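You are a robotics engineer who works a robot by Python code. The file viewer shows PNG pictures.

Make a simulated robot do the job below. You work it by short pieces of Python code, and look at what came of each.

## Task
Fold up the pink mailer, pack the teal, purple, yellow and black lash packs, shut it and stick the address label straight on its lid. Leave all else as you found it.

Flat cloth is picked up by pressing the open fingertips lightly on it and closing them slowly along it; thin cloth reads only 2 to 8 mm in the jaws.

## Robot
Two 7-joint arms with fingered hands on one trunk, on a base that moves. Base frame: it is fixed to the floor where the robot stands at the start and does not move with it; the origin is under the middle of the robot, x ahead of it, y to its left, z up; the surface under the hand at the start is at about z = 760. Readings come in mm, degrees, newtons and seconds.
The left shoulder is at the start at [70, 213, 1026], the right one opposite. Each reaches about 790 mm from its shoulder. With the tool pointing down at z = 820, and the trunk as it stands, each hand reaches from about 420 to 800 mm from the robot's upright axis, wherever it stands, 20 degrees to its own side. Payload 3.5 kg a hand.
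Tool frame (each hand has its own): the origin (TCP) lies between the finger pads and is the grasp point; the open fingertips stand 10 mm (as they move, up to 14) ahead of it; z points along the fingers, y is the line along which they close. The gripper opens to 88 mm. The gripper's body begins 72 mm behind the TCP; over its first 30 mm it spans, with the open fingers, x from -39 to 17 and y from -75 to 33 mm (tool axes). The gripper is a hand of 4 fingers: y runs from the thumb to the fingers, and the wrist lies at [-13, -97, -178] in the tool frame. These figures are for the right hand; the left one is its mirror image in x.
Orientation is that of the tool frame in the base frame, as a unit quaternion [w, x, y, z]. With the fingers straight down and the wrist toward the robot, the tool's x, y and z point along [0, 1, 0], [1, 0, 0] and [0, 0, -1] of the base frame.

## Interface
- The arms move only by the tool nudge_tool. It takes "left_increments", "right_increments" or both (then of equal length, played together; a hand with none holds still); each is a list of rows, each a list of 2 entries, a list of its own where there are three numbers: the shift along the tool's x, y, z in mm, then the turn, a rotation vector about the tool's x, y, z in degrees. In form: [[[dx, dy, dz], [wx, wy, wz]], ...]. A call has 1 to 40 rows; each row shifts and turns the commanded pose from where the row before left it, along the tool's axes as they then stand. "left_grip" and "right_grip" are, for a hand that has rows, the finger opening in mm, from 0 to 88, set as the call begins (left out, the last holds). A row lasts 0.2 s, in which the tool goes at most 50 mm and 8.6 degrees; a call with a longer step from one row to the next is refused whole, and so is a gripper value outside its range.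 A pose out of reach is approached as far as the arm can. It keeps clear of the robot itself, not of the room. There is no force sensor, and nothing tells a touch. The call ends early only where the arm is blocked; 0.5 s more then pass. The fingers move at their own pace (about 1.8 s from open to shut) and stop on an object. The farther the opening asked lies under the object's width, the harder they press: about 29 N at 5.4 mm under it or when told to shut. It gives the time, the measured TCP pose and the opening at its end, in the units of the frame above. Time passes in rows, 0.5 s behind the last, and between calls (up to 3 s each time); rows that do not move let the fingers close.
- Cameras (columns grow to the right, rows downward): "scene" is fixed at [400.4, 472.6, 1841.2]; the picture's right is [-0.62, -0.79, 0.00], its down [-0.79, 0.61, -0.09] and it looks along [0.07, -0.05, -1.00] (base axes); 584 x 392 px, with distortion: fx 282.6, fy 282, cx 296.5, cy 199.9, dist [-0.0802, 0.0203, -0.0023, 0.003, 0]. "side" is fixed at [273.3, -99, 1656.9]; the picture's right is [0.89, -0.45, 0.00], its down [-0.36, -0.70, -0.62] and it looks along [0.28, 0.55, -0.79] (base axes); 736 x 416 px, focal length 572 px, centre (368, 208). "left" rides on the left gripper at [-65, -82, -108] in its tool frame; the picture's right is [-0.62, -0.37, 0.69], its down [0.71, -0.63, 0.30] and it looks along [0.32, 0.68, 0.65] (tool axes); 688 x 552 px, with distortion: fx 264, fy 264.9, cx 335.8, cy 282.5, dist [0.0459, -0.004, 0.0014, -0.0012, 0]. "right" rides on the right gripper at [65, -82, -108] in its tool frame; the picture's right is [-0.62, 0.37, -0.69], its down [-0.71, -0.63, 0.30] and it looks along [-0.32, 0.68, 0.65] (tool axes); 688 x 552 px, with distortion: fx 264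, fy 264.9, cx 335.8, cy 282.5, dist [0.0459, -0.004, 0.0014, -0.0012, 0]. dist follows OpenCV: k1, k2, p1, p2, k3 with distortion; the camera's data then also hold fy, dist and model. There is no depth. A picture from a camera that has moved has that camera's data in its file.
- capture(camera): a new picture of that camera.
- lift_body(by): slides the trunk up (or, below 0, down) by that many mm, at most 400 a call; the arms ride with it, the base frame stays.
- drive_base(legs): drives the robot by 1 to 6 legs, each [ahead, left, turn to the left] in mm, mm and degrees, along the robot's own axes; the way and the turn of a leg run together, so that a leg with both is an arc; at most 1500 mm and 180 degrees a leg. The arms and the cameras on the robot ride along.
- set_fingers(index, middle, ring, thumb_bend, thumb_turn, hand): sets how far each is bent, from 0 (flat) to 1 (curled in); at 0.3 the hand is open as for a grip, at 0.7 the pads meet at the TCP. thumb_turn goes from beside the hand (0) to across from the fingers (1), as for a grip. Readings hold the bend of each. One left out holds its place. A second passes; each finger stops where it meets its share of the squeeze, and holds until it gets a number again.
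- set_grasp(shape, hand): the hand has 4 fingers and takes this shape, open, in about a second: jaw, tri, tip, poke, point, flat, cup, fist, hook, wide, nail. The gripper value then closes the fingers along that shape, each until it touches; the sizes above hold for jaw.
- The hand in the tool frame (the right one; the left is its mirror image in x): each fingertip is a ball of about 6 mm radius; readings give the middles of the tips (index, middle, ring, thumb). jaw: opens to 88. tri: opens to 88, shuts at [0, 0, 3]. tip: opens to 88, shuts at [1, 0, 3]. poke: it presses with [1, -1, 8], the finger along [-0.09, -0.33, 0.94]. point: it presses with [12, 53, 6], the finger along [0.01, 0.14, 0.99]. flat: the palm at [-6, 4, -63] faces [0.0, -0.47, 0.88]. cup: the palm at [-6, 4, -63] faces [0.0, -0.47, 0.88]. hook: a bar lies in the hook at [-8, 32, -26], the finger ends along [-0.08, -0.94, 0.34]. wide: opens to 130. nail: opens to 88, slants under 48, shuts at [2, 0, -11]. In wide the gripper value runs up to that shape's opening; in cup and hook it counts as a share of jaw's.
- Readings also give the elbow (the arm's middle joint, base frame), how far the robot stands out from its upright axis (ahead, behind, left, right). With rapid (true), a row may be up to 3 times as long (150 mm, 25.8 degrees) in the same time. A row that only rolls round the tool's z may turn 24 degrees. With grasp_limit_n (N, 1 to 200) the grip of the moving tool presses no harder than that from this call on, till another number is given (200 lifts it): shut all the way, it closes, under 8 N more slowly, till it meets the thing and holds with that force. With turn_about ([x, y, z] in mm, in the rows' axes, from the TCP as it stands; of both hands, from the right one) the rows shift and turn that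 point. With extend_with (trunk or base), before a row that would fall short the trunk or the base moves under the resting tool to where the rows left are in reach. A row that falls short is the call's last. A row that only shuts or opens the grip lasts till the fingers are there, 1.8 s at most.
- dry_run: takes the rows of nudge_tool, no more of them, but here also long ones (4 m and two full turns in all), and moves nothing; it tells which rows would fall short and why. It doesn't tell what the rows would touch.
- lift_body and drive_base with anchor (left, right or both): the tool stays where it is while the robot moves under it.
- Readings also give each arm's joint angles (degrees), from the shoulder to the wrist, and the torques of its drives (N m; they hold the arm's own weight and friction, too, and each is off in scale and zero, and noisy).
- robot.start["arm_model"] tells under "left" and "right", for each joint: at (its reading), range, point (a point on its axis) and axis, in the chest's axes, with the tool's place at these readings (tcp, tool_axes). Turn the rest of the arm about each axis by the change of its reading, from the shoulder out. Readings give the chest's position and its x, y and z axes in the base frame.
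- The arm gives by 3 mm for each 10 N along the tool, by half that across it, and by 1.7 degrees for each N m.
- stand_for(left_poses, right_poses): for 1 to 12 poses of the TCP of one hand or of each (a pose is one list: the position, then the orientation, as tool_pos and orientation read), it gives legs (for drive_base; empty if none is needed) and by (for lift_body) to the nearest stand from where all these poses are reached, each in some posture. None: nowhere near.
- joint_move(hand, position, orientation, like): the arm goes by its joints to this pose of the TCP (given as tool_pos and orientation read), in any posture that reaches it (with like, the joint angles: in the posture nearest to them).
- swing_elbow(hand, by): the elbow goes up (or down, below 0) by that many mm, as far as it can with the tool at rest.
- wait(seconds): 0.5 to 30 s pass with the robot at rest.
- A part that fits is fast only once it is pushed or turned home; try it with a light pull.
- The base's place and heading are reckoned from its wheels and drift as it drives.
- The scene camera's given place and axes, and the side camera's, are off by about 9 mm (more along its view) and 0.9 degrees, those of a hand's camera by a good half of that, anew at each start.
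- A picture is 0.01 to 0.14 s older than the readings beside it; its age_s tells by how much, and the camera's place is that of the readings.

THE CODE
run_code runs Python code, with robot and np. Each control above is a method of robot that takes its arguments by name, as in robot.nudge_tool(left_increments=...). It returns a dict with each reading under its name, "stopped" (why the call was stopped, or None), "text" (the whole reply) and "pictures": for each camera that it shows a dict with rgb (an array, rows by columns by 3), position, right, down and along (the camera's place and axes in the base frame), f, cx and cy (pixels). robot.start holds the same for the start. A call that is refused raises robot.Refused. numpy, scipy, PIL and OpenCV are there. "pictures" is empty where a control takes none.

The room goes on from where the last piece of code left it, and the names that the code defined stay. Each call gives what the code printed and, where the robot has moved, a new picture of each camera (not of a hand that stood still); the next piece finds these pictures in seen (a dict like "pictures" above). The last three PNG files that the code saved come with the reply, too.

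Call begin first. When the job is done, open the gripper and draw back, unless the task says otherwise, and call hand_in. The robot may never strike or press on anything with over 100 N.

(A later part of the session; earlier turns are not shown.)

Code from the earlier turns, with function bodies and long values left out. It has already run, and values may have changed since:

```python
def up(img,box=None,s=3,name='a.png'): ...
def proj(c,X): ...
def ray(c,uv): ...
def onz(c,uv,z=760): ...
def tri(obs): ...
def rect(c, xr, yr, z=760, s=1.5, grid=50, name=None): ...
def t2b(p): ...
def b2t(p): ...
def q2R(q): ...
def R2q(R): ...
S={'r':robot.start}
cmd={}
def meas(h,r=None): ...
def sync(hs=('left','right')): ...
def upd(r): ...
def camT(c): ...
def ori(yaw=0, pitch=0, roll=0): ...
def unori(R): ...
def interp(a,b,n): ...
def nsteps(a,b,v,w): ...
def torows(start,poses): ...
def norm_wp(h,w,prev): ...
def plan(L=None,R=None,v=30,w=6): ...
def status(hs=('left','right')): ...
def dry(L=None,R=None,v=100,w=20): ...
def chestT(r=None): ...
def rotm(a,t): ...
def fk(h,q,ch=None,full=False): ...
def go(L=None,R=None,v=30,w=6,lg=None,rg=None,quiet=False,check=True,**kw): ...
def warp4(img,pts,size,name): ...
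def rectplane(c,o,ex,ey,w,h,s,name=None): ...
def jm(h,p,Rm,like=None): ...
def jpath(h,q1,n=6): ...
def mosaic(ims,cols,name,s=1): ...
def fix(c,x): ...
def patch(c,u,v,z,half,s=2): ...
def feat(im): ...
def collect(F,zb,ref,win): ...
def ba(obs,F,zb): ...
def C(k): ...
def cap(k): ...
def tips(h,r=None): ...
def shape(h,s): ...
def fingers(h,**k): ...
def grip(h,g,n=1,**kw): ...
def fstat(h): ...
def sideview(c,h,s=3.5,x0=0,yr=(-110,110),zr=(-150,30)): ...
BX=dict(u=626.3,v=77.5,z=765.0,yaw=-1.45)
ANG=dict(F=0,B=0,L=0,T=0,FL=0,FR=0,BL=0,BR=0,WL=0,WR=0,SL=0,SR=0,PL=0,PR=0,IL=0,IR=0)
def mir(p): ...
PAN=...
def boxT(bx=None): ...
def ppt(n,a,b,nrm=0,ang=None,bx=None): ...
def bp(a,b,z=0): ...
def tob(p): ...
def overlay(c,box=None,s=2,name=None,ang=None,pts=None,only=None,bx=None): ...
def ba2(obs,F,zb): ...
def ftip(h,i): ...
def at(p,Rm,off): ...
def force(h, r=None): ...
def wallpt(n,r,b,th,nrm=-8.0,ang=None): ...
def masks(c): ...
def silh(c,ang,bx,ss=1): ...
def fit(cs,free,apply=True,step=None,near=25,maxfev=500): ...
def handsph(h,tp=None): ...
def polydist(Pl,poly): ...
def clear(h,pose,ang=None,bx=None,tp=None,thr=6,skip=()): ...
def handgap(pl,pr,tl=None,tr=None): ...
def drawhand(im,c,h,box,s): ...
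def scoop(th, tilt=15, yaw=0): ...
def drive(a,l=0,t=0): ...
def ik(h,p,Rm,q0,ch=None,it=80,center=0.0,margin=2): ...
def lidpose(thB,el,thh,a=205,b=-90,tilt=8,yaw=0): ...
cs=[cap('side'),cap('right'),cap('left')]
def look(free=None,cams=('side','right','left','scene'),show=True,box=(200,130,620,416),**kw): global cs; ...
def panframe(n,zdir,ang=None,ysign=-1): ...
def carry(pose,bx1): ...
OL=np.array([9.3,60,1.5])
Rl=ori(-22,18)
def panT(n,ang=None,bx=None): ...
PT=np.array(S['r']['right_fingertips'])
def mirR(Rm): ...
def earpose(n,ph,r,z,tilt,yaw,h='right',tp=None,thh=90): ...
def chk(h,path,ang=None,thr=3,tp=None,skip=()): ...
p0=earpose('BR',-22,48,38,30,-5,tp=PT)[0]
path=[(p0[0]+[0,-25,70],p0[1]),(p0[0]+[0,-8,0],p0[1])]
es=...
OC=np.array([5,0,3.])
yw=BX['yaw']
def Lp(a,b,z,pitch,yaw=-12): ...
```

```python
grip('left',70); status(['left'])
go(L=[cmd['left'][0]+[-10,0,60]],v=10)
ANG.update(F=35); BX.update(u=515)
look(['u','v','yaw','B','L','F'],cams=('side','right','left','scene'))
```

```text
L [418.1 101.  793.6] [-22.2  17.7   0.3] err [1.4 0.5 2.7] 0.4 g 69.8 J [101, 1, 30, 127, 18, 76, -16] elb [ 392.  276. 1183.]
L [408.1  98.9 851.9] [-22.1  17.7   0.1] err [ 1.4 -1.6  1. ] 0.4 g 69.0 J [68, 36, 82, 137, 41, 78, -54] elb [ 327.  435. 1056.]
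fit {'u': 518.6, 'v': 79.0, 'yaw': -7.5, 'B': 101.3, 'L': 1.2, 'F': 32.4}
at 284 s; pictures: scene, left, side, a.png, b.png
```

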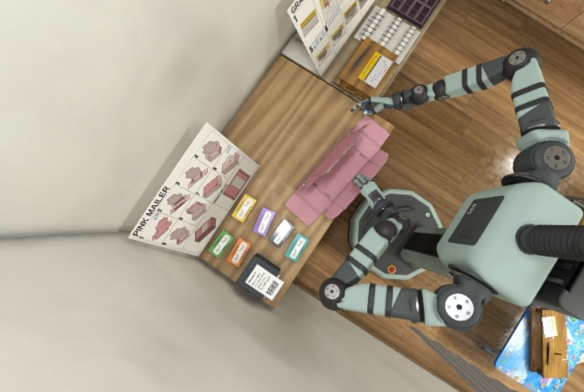

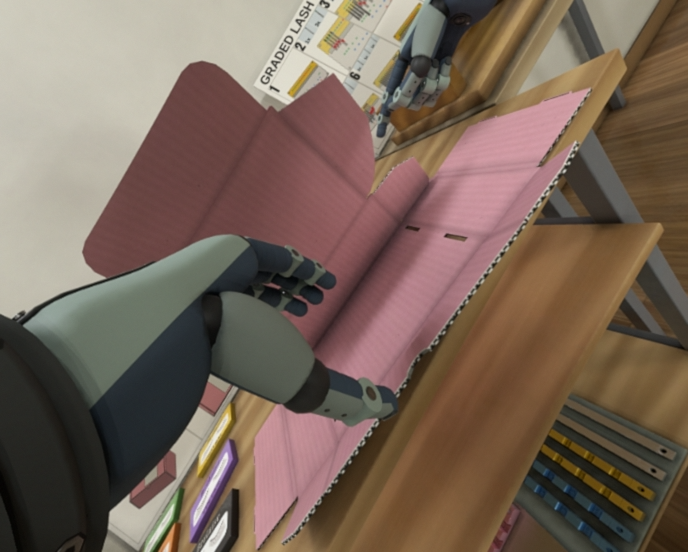

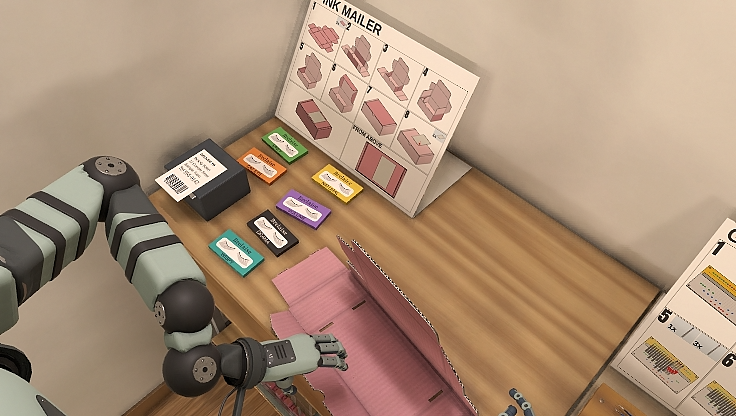

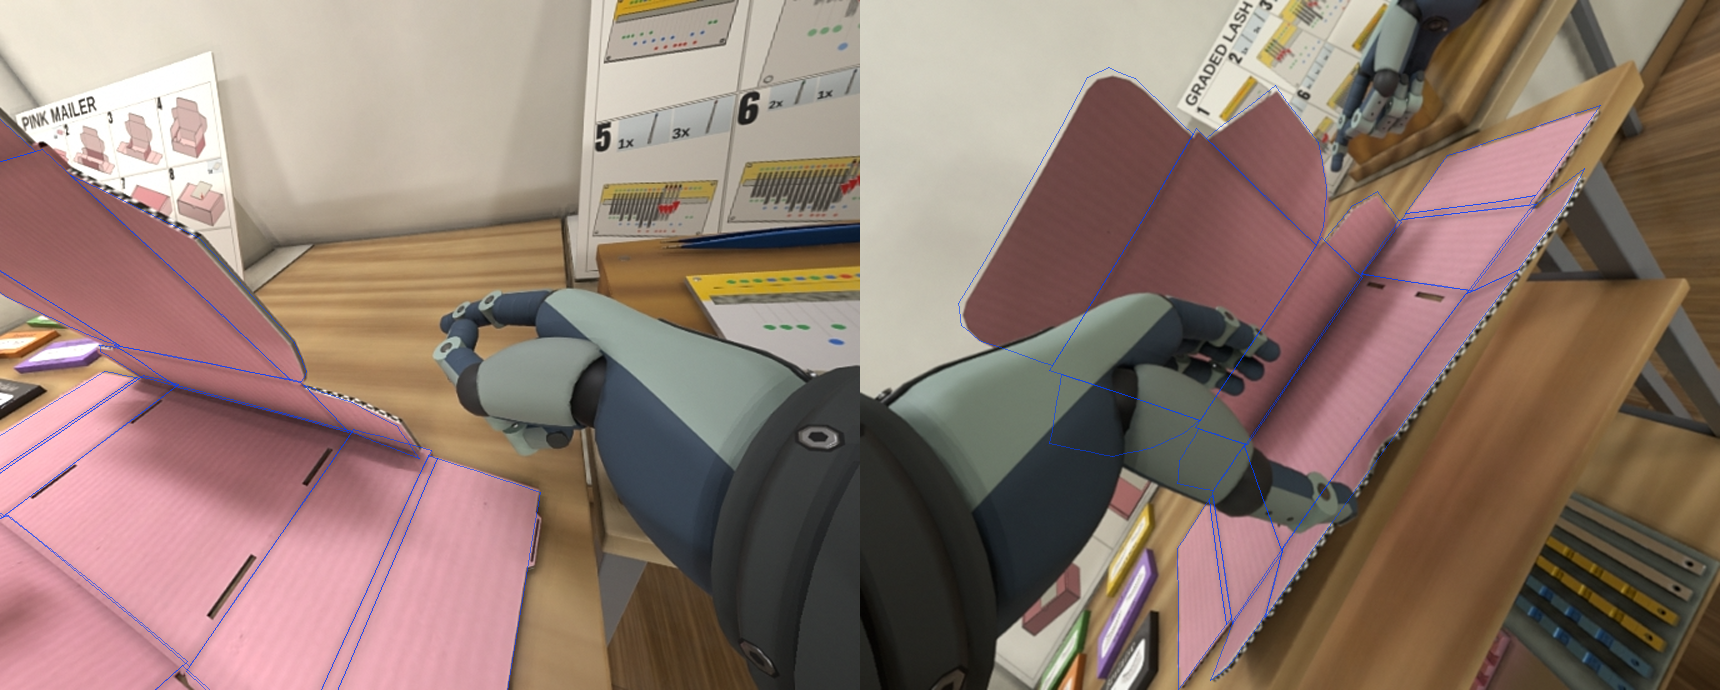

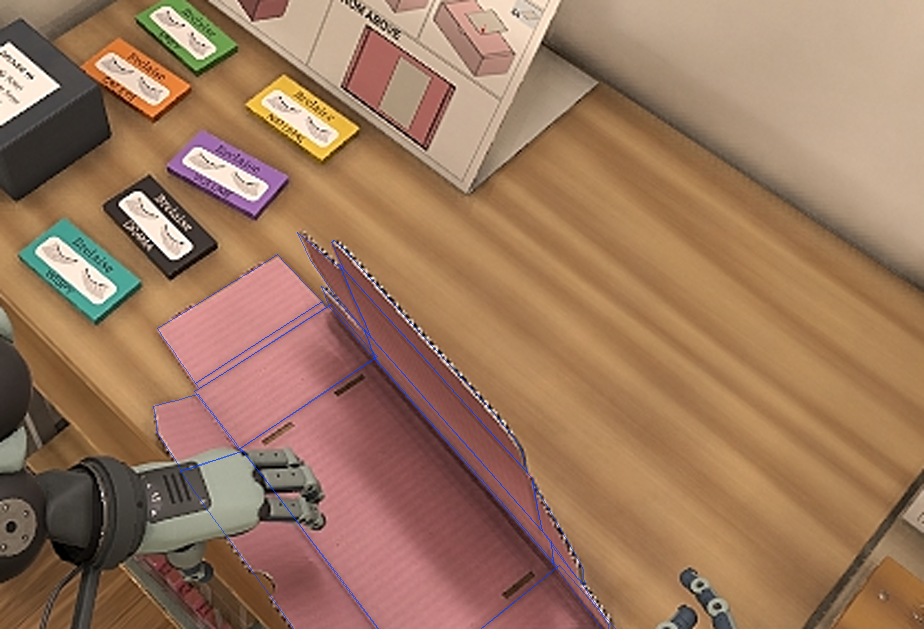

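```python
PAN['T']=('L',(258.7,0),(1,0),[(258.7,-93),(294,-93),(306,-87),(312,-75),(312,75),(306,87),(294,93),(258.7,93)])
grip('left',0); drive(-45)
look(['u','v','yaw','B','L'],cams=('side','right','left'),show=False)
fit(cs[1:],['u','v','yaw'])
yw=BX['yaw']
path=[Lp(-10,30,55,28),Lp(30,30,14,28)]
chk('left',path,thr=8)
go(L=path,v=15); t0=force('left')
go(L=[Lp(32,30,1,28)],v=4); print(np.round(force('left')-t0,1))
go(L=[Lp(32,30,0.5,p) for p in range(24,-1,-4)],v=4,w=2.5); print(np.round(force('left')-t0,1),np.round(tob(tips('left')),1).tolist())
ANG.update(B=82,L=0)
look(['u','v','yaw','B','L'],cams=('side','right','left'))
```

```text
base [-18.9  72.5   0. ] 17.7 chest z 1153.3
L [362.8  99.2 851.4] [-22.2  17.7   0.3] err [ 1.6 -1.4  1.3] 0.4 g 0.1 J [68, 36, 81, 137, 41, 78, -53] elb [ 286.  435. 1056.]
R [ 502.  -116.3  828.9] [-5.7 -0.2 60.3] err [ 2.6 -0.9 -1.5] 0.7 g 80.3 J [81, 59, 48, 96, -25, -5, -31] elb [ 213. -385. 1105.]
fit {'u': 517.1, 'v': 78.9, 'yaw': -7.6, 'B': 100.8, 'L': 1.8}
fit {'u': 516.2, 'v': 78.7, 'yaw': -7.3}
chk left {'ring/B': 6, 'palm/L': 7, 'ring/L': 7}
L [547.6  99.3 780. ] [-19.4  27.6  -0. ] err [ 0.8 -1.1  0.4] 0.5 g 0.1 J [100, -6, 13, 94, -9, 57, -23] elb [ 344.  247. 1173.]
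L [550.3  99.8 770.4] [-19.4  27.9  -0. ] err [ 1.5 -0.4  3.8] 0.1 g 0.1 J [98, -7, 12, 92, -9, 57, -23] elb [ 338.  244. 1163.]
[-4.2 -0.5 -0.4  0.4  0.5 -0.8 -0.1]
L [552.7  98.7 770.6] [-19.3   0.2   0.1] err [ 2.6 -1.   4.1] 0.3 g 0.1 J [105, -6, 22, 82, 11, 15, -16] elb [ 337.  243. 1199.]
[-4.  -0.3 -0.4  0.3  0.8 -1.2 -0.1] [[31.2, 20.1, 5.7], [36.8, 31.8, 5.4], [39.9, 47.1, 7.9], [37.1, 24.2, 7.9]]
fit {'u': 517.0, 'v': 79.1, 'yaw': -7.7, 'B': 82.5, 'L': 1.6}
at 297 s; pictures: scene, right, left, side, a.png, b.png
```

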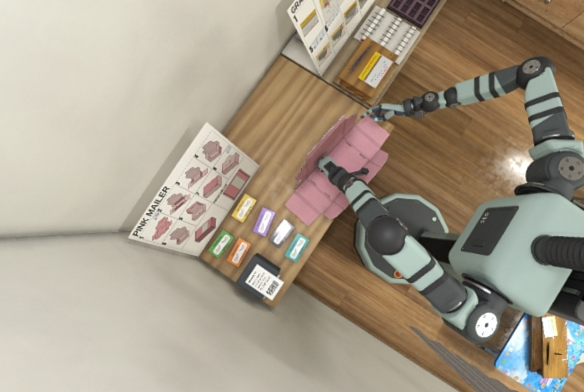

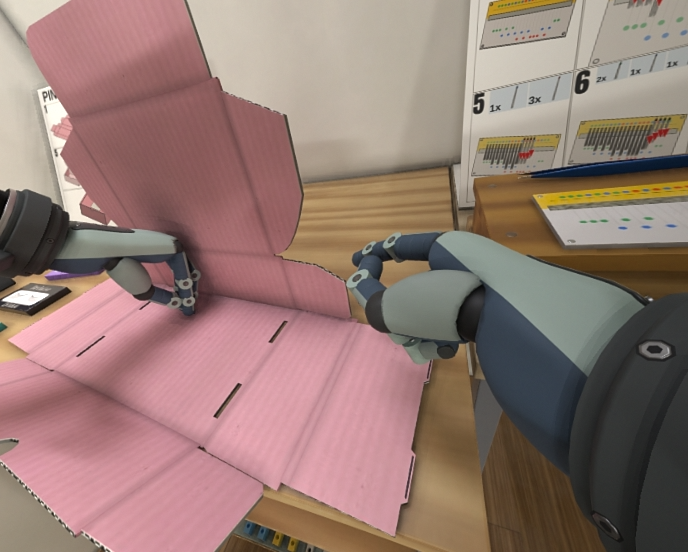

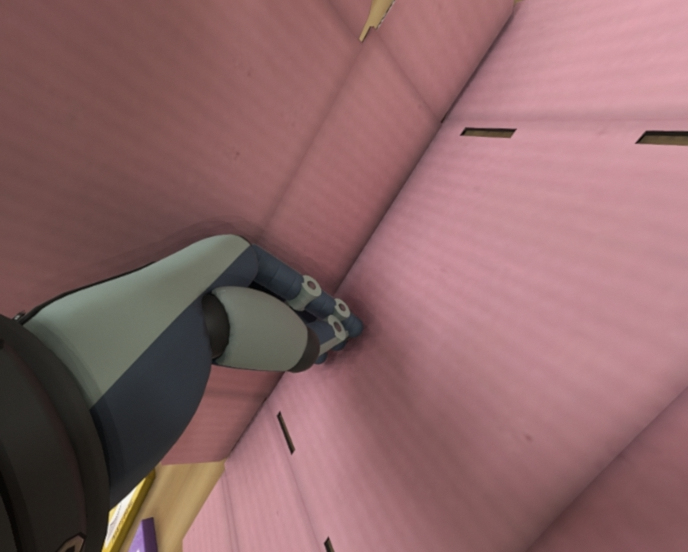

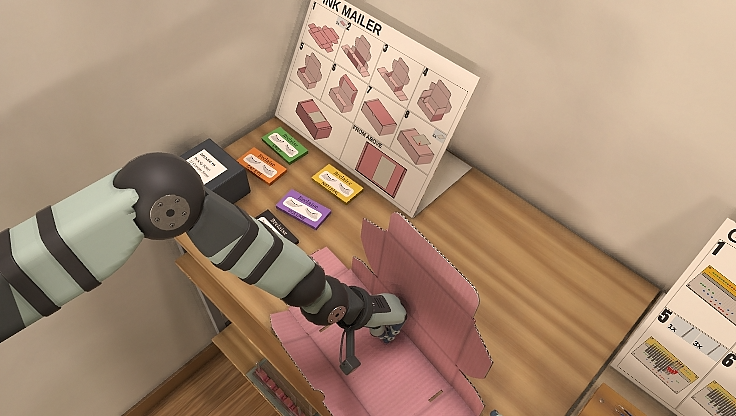

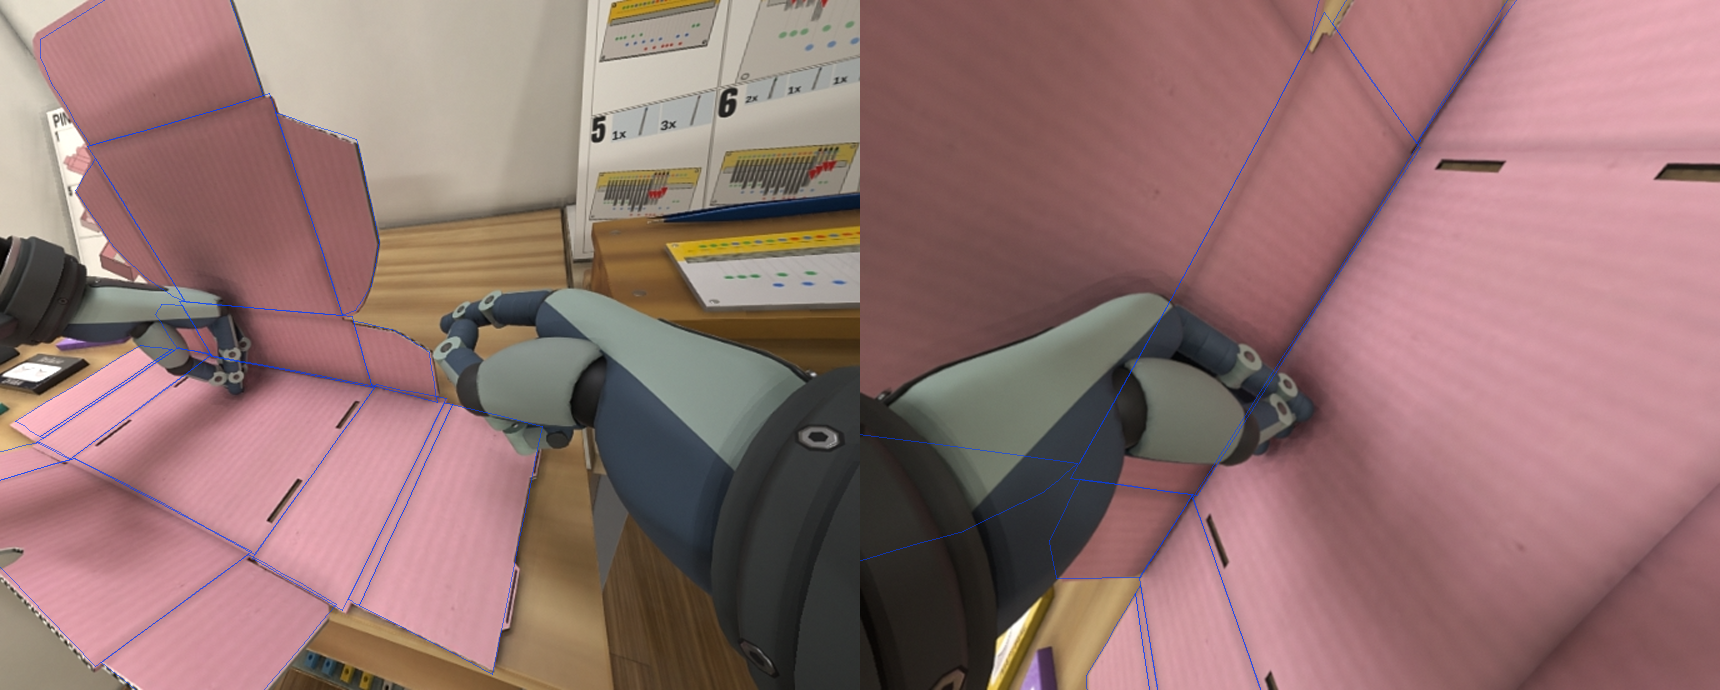

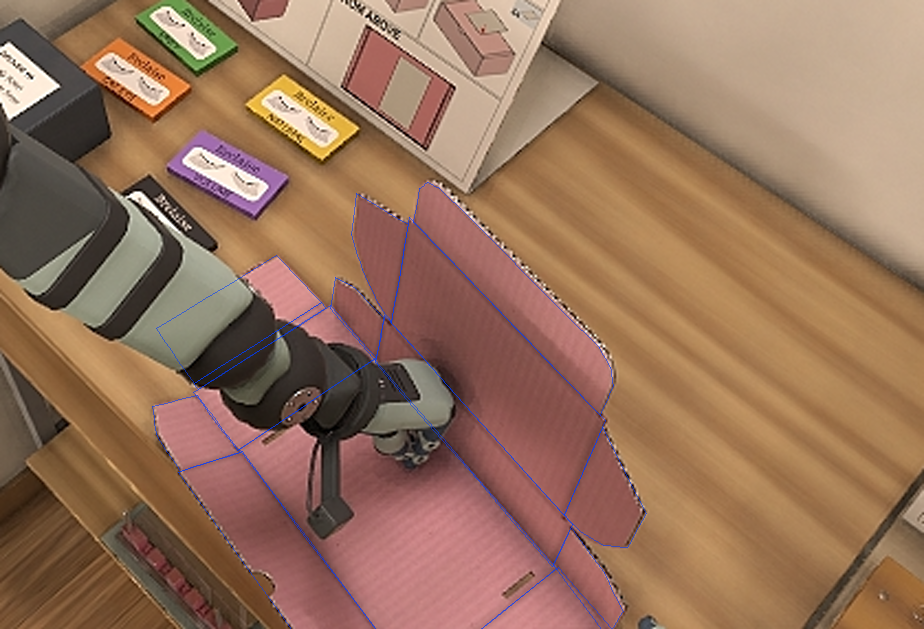

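```python
go(L=[Lp(32,30,-2.5,0)],v=3); print(np.round(force('left')-t0,1))
p0=earpose('BR',-22,50,33,32,0,tp=PT)[0]
path=[(p0[0]+[0,-22,35],p0[1]),(p0[0]+[0,-8,0],p0[1])]
chk('right',path,thr=6)
es=[(ph,np.interp(ph,[0,90],[50,47]),33,np.interp(ph,[30,90],[32,35]),np.interp(ph,[30,140],[0,-25])) for ph in range(-10,141,10)]
for x in es[::3]:
    pose,an=earpose('BR',*x,tp=PT); print(x[0],handgap(cmd['left'],pose),clear('right',pose,an,thr=3))
go(R=path,v=15,quiet=True)
go(R=[earpose('BR',*x,tp=PT)[0] for x in es[:8]],v=5,w=3)
ANG.update(BR=60); look(['u','v','yaw'],cams=('side','right','left'))
```

```text
L [552.8  98.6 770.5] [-19.3   0.4   0.1] err [ 1.8 -1.2  7. ] 0.4 g 0.1 J [104, -6, 22, 82, 11, 15, -16] elb [ 338.  245. 1195.]
[-7.7 -0.7 -1.1  0.8  0.7 -1.4 -0.3]
chk right {'thumbtip/BR': 2}
-10 (157, 'cam', 'cam') {'index/BR': -3, 'indextip/BR': -2}
20 (157, 'palm', 'indextip') {'indextip/BR': -1, 'index/BR': 2}
50 (136, 'cam', 'thumb') {'indextip/BR': -1}
80 (104, 'cam', 'cam') {'indextip/BR': 0}
110 (69, 'cam', 'cam') {'indextip/BR': 1}
140 (34, 'cam', 'cam') {'indextip/BR': 2}
R [480.4 -53.7 788.9] [-15.3  -0.2  56.9] err [ 2.5 -0.8 -1.4] 0.9 g 80.3 J [74, 51, 48, 104, -32, 21, -36] elb [ 237. -356. 1075.]
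fit {'u': 518.0, 'v': 78.6, 'yaw': -7.5}
at 303 s; pictures: scene, right, side, a.png, b.png
```

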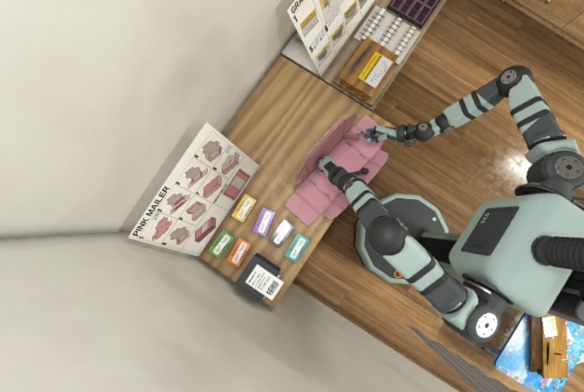

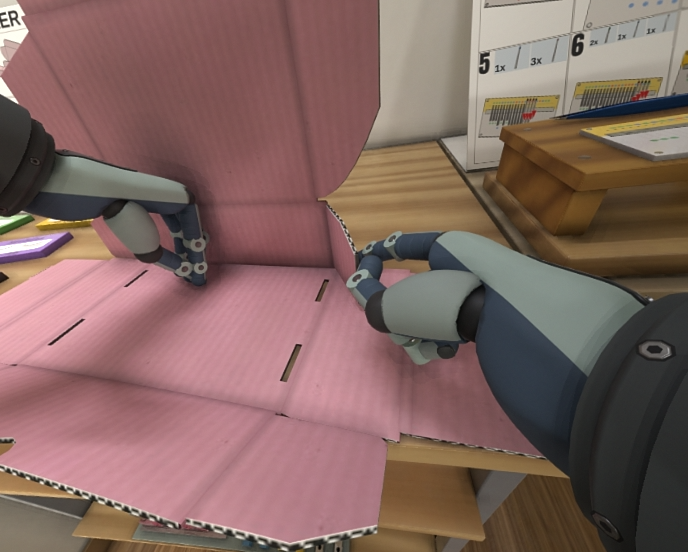

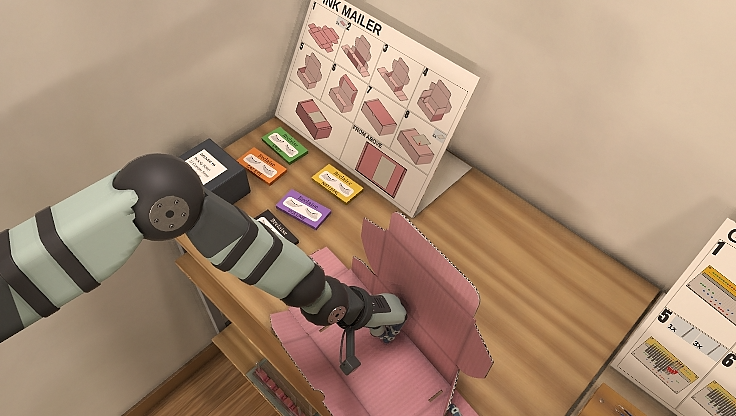

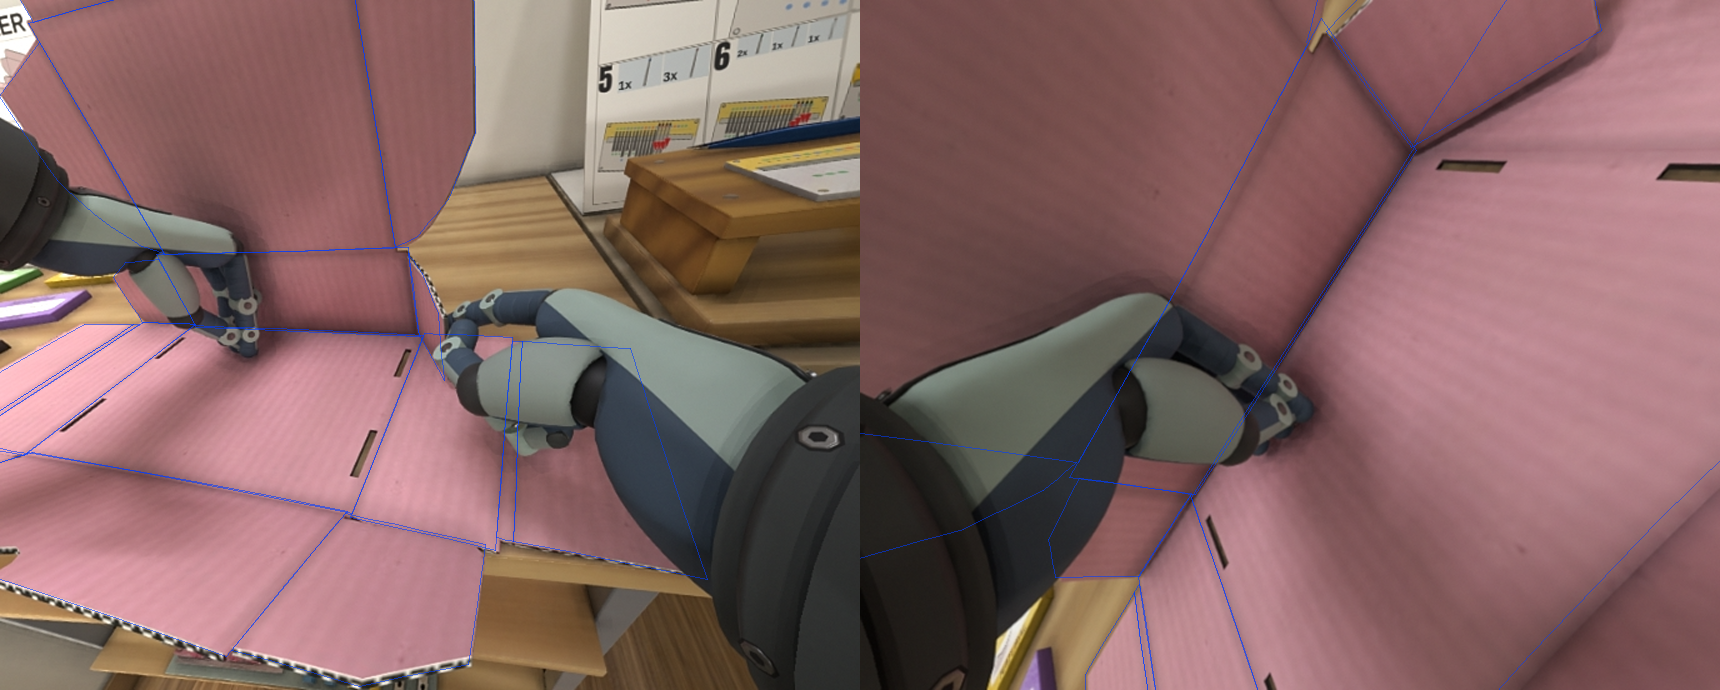

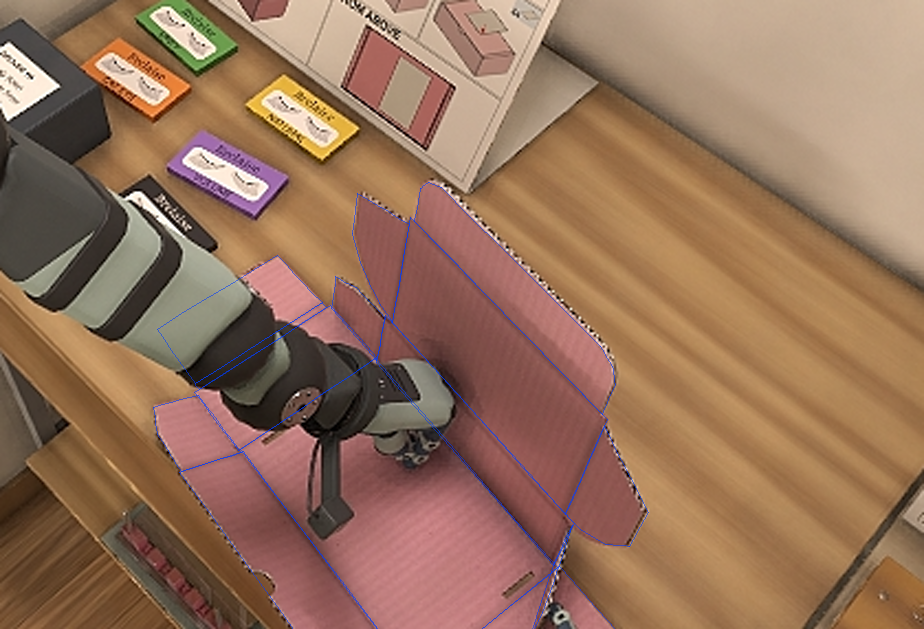

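```python
es=[(ph,np.interp(ph,[0,90],[50,47]),33,np.interp(ph,[30,90],[32,35]),np.interp(ph,[30,145],[0,-25])) for ph in list(range(-10,141,10))+[146]]
print(handgap(cmd['left'],earpose('BR',*es[-1],tp=PT)[0]))
go(R=[earpose('BR',*x,tp=PT)[0] for x in es[8:]],v=5,w=3); upd(robot.wait(seconds=2))
i1=overlay(cap('left'),(250,0,688,300),2,ang=dict(BR=143))
go(R=[earpose('BR',*x,tp=PT)[0] for x in es[8:-1][::-1]],v=7,w=3)
go(R=[cmd['right'][0]+[-15,-25,15]],v=10,quiet=True)
ANG.update(BR=95); cs=[cap('side'),cap('right'),cap('left')]
mosaic([i1,overlay(cs[2],(250,0,688,300),2)],2,'a.png'); overlay(cs[1],(150,120,450,400),3,'b.png')
```

```text
(29, 'cam', 'cam')
R [500.   24.4 791.2] [-33.8  -0.1  55.4] err [ 1.5 -1.8  1.5] 1.4 g 0.0 J [66, 34, 57, 104, -37, 56, -37] elb [ 279. -281. 1030.]
R [478.7 -44.9 788.6] [-17.1  -0.3  56.1] err [ 2.4 -0.7 -2.3] 1.0 g 80.5 J [72, 50, 50, 105, -32, 25, -37] elb [ 242. -354. 1072.]
at 315 s; pictures: scene, right, side, a.png, b.png
```

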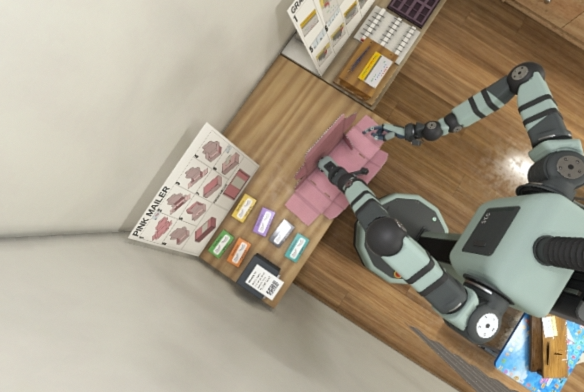

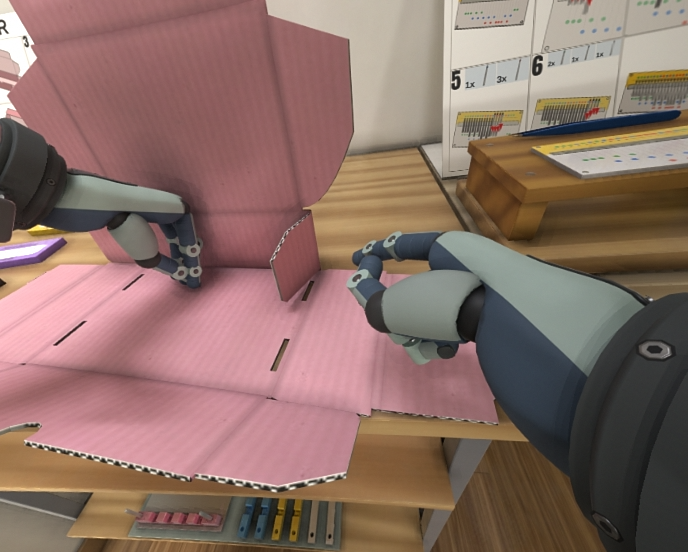

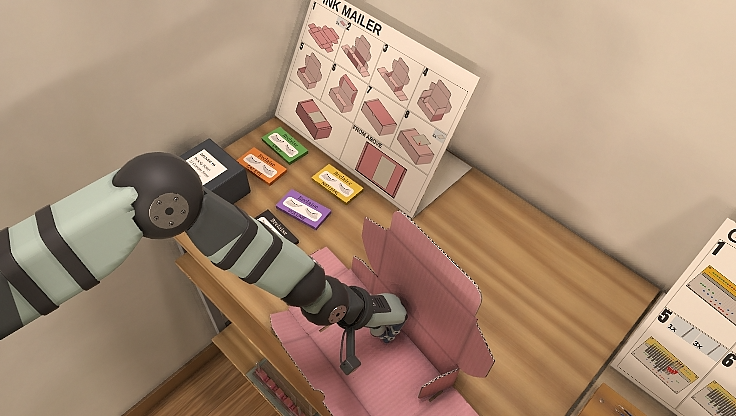

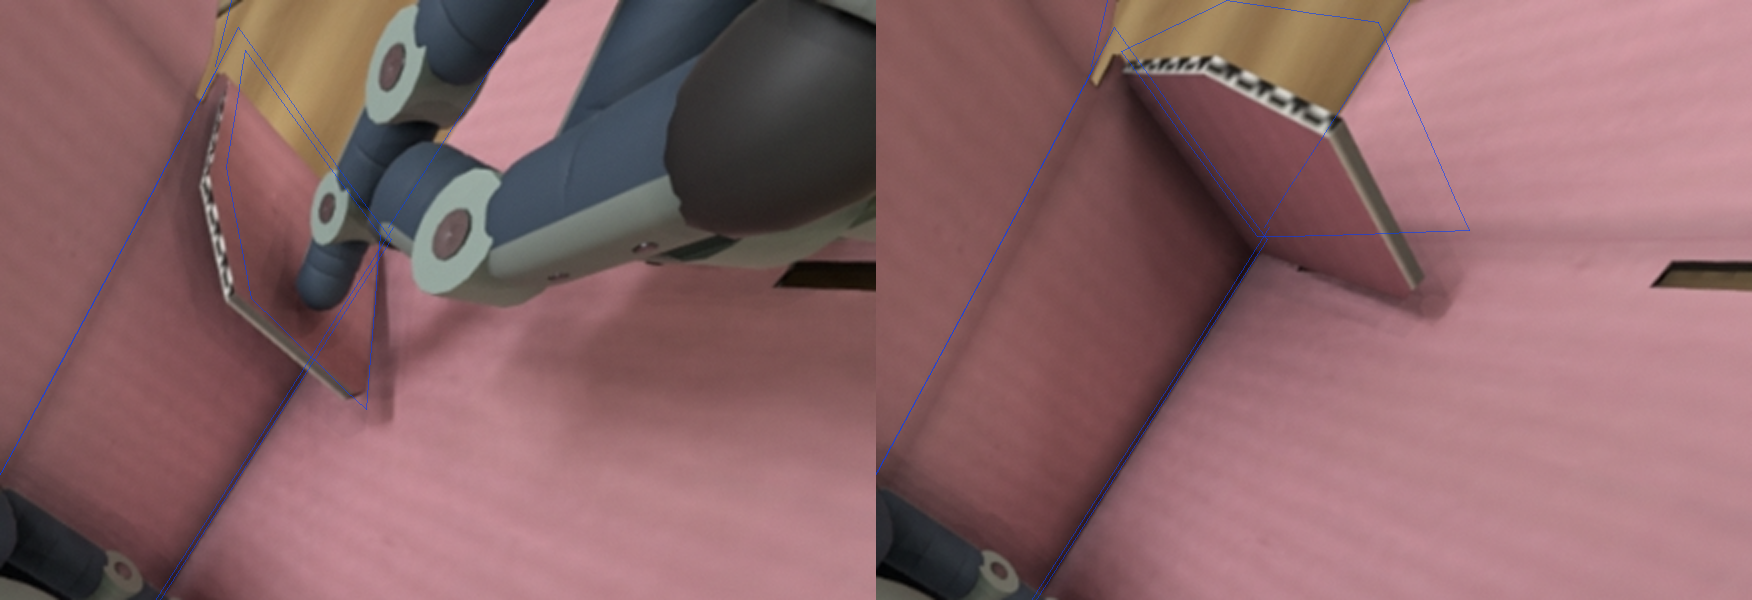

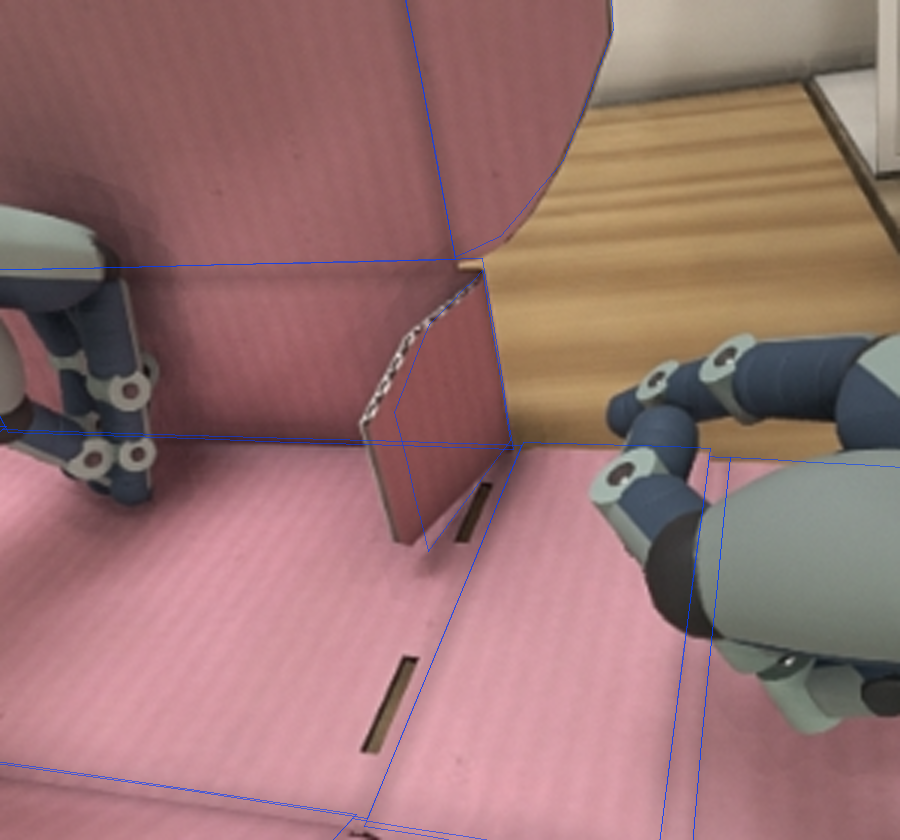

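```python
ANG.update(BR=102)
go(R=[cmd['right'][0]+[-30,-30,60]],v=15,quiet=True)
go(L=[Lp(32,30,0.5,0)]+[Lp(32,30,1,p) for p in range(4,29,4)],v=4,w=3,quiet=True)
go(L=[Lp(30,30,14,28),Lp(-10,40,60,28),([470,270,860],ori(-30,10))],v=20)
shape('right','jaw'); grip('right',0); shape('left','point'); upd(robot.wait(seconds=1)); fstat('left'); fstat('right')
PTL=np.array(S['r']['left_fingertips'])
ANG.update(B=95)
look(['u','v','yaw','B','L'],cams=('side','right','left'))
```

```text
L [471.8 269.1 860.6] [-30.    9.6  -0. ] err [ 1.8 -0.9  0.6] 0.5 g 0.1 J [123, 3, -21, 117, -49, 27, -49] elb [ 312.  311. 1289.]
left point 0.1 [0.29, 1.0, 1.0, 0.99, 0.87] [[-10.4, 48.4, 2.2], [8.6, -5.5, -48.0], [21.4, -7.4, -53.1], [-14.9, 25.9, -22.3]]
right jaw 0.0 [0.72, 0.72, 0.71, 0.75, 1.0] [[5.5, -1.0, 2.0], [-9.2, 0.9, 1.9], [-23.1, 3.0, 0.1], [-1.0, 1.8, 0.4]]
fit {'u': 518.3, 'v': 80.9, 'yaw': -7.4, 'B': 84.4, 'L': 1.5}
at 330 s; pictures: scene, right, left, side, a.png, b.png
```

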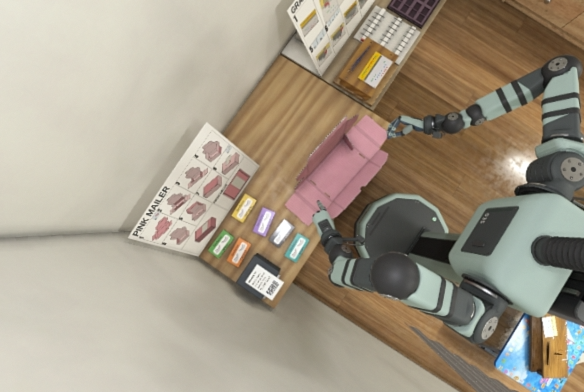

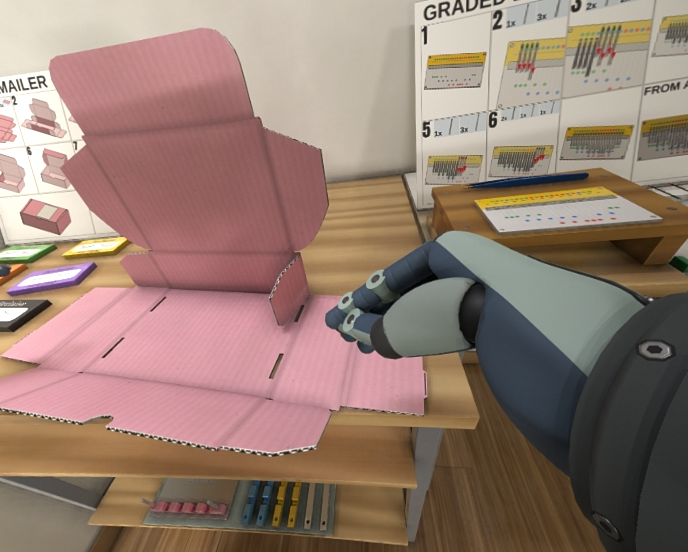

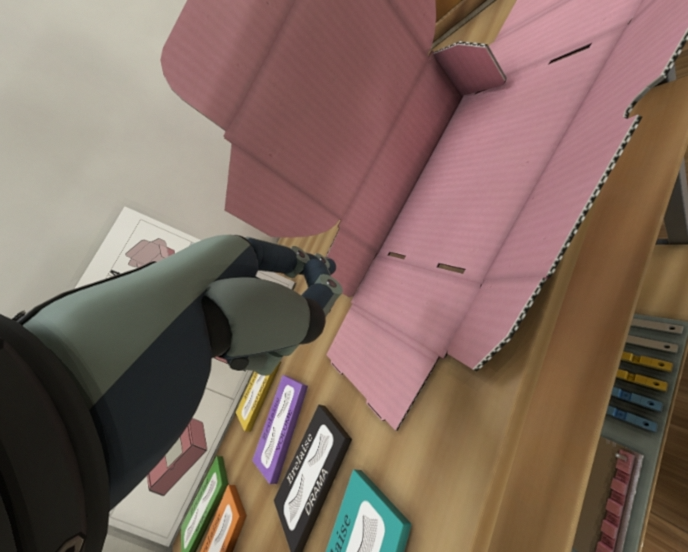

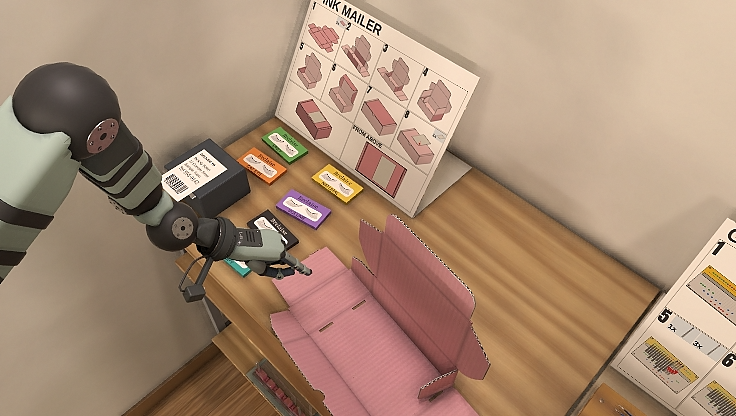

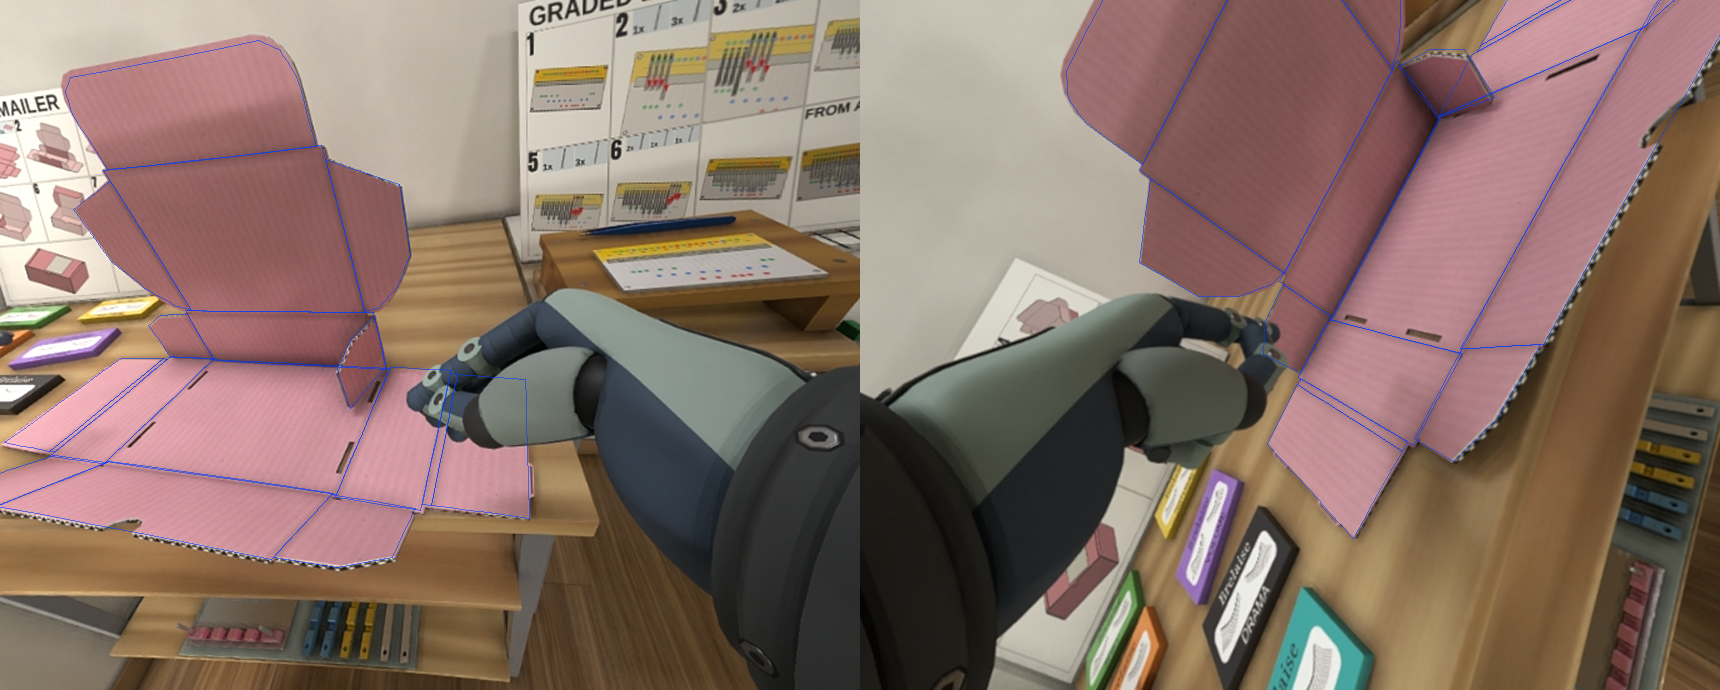

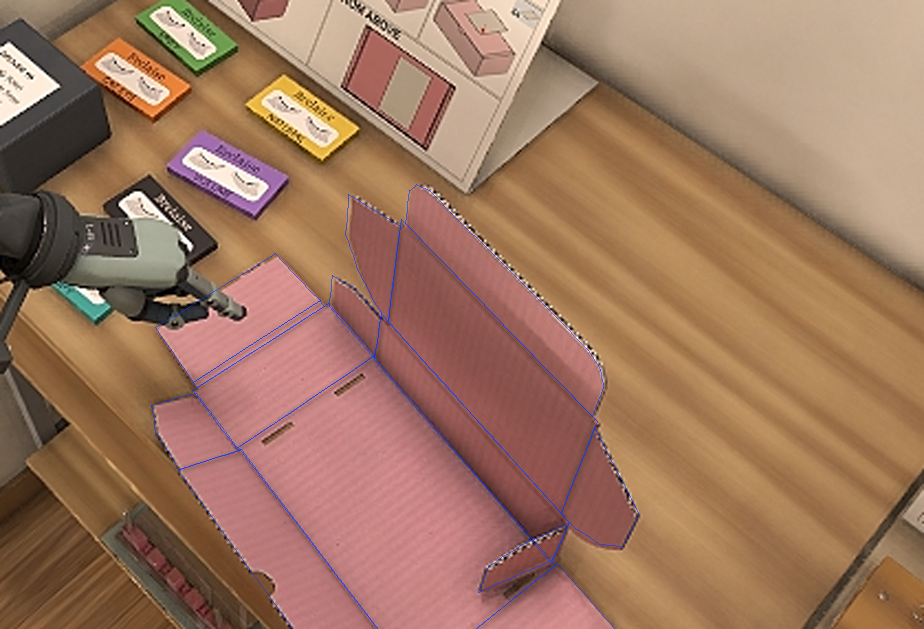

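```python
PTL=PT*[-1,1,1]; PTL[0]=[-11.3,52,0.5]
yw=BX['yaw']; OCR=np.array([-5,0,3.])
def Rp(a,b,z,pitch,yaw=12): return at(bp(a,b,z),ori(BX['yaw']+yaw,pitch),OCR)
path=[(cmd['right'][0]+[0,0,50],cmd['right'][1]),Rp(0,-30,90,10),Rp(28,-28,16,12)]
chk('right',path,thr=8)
go(R=path,v=20); t0=force('right')
go(R=[Rp(30,-28,1,12)],v=4,quiet=True); go(R=[Rp(31,-28,-2.5,2)],v=3,w=2); print(np.round(force('right')-t0,1))
p0=earpose('BL',-22,50,33,32,0,h='left',tp=PTL)[0]
pre=(p0[0]+[-30,25,90],p0[1])
q,e,ea,elb=ik('left',*pre,[81,59,48,96,-25,-5,-31]); print(np.round(q),e,elb); jpath('left',q)
```

```text
chk right {}
R [545.3  53.8 780.7] [ 3.8 11.8  0.6] err [ 3.9 -0.7 -1.2] 0.9 g 0.0 J [92, 6, 51, 88, 38, 44, -16] elb [ 349. -151. 1141.]
R [548.9  52.1 770.5] [3.5 2.5 0.8] err [ 4.  -2.1  7. ] 1.4 g 0.0 J [92, 5, 53, 80, 41, 30, -19] elb [ 344. -147. 1141.]
[-6.5 -0.1 -3.2  1.   0.7 -1.4 -0. ]
[ 89.  52.  50.  79. -16. -26. -26.] 0.004805631036469137 [ 249.44462767  500.41243901 1128.40874998]
[470. 269. 863.] [-30.1   9.8   0. ] [ 311.  310. 1290.]
[460. 210. 829.] [-29.8   7.9 -15.7] [ 319.  352. 1253.]
[467. 170. 822.] [-27.3   6.9 -29.1] [ 317.  393. 1215.]
[489. 162. 833.] [-22.5   5.7 -40.4] [ 304.  431. 1180.]
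[521. 190. 852.] [-15.6   3.5 -49.9] [ 281.  467. 1151.]
[550. 255. 873.] [ -7.4  -0.  -58. ] [ 249.  500. 1128.]
at 337 s; pictures: scene, right, side
```

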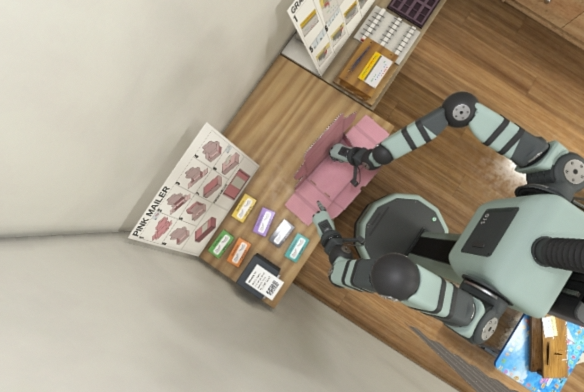

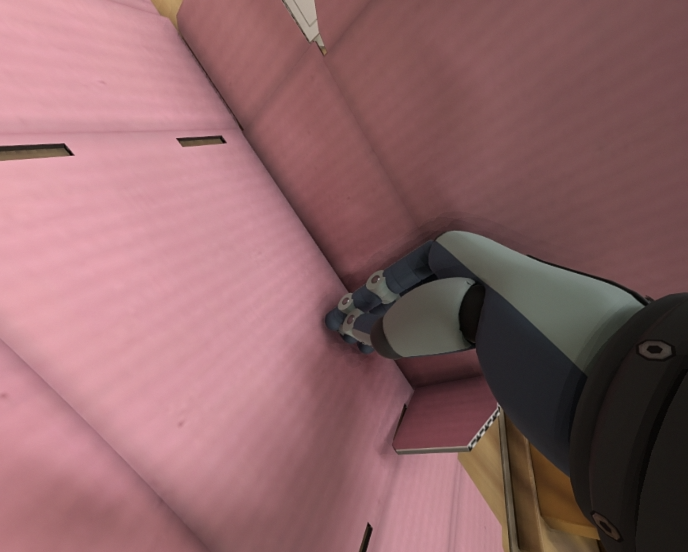

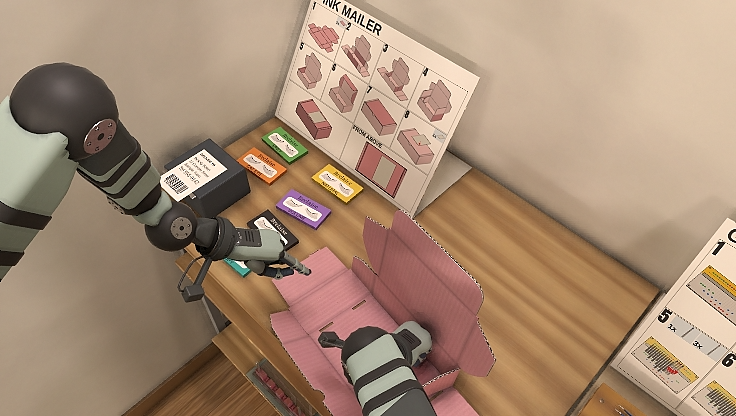

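```python
path=[pre]; chk('left',path,thr=10); go(L=path,v=20,w=5)
path=[(p0[0]+[0,22,35],p0[1]),(p0[0]+[0,8,0],p0[1])]; chk('left',path,thr=8)
es=[(ph,np.interp(ph,[0,90],[50,47]),33,np.interp(ph,[30,90],[32,35]),np.interp(ph,[30,145],[0,-25])) for ph in list(range(-10,131,10))+[140]]
for x in es[::3]:
    pose,an=earpose('BL',*x,h='left',tp=PTL); print(x[0],handgap(pose,cmd['right']),clear('left',pose,an,thr=5,tp=PTL))
go(L=path,v=15)
go(L=[earpose('BL',*x,h='left',tp=PTL)[0] for x in es[:8]],v=5,w=3)
ANG.update(BL=60); look(['u','v','yaw','B'],cams=('side','right','left'))
```

```text
chk left {}
L [552.2 253.8 874.7] [ -7.5  -0.2 -58. ] err [ 2.1 -1.5  1.6] 0.2 g 0.1 J [100, 28, 0, 71, -61, -8, 6] elb [ 311.  423. 1166.]
chk left {'thumbtip/BL': 1}
-10 (156, 'indextip', 'palm') {'index/BL': -1, 'indextip/BL': 0}
20 (154, 'indextip', 'palm') {'indextip/BL': 0, 'index/BL': 3}
50 (136, 'thumb', 'cam') {'indextip/BL': 0}
80 (104, 'cam', 'cam') {'indextip/BL': 0}
110 (69, 'cam', 'cam') {'indextip/BL': 0}
140 (34, 'cam', 'cam') {'indextip/BL': 0}
L [581.8 237.1 783.1] [ -7.5  -0.2 -58. ] err [ 1.7 -1.2  0. ] 0.2 g 0.1 J [72, 24, 17, 36, -59, -16, 14] elb [ 298.  399. 1042.]
L [514.3 218.8 791.2] [ -1.1  -0.1 -56.6] err [-0.5 -0.5  1.8] 0.3 g 80.7 J [91, 24, 1, 80, -59, 9, -4] elb [ 318.  406. 1123.]
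fit {'u': 517.7, 'v': 80.0, 'yaw': -7.2, 'B': 80.3}
at 346 s; pictures: scene, left, side, a.png, b.png
```

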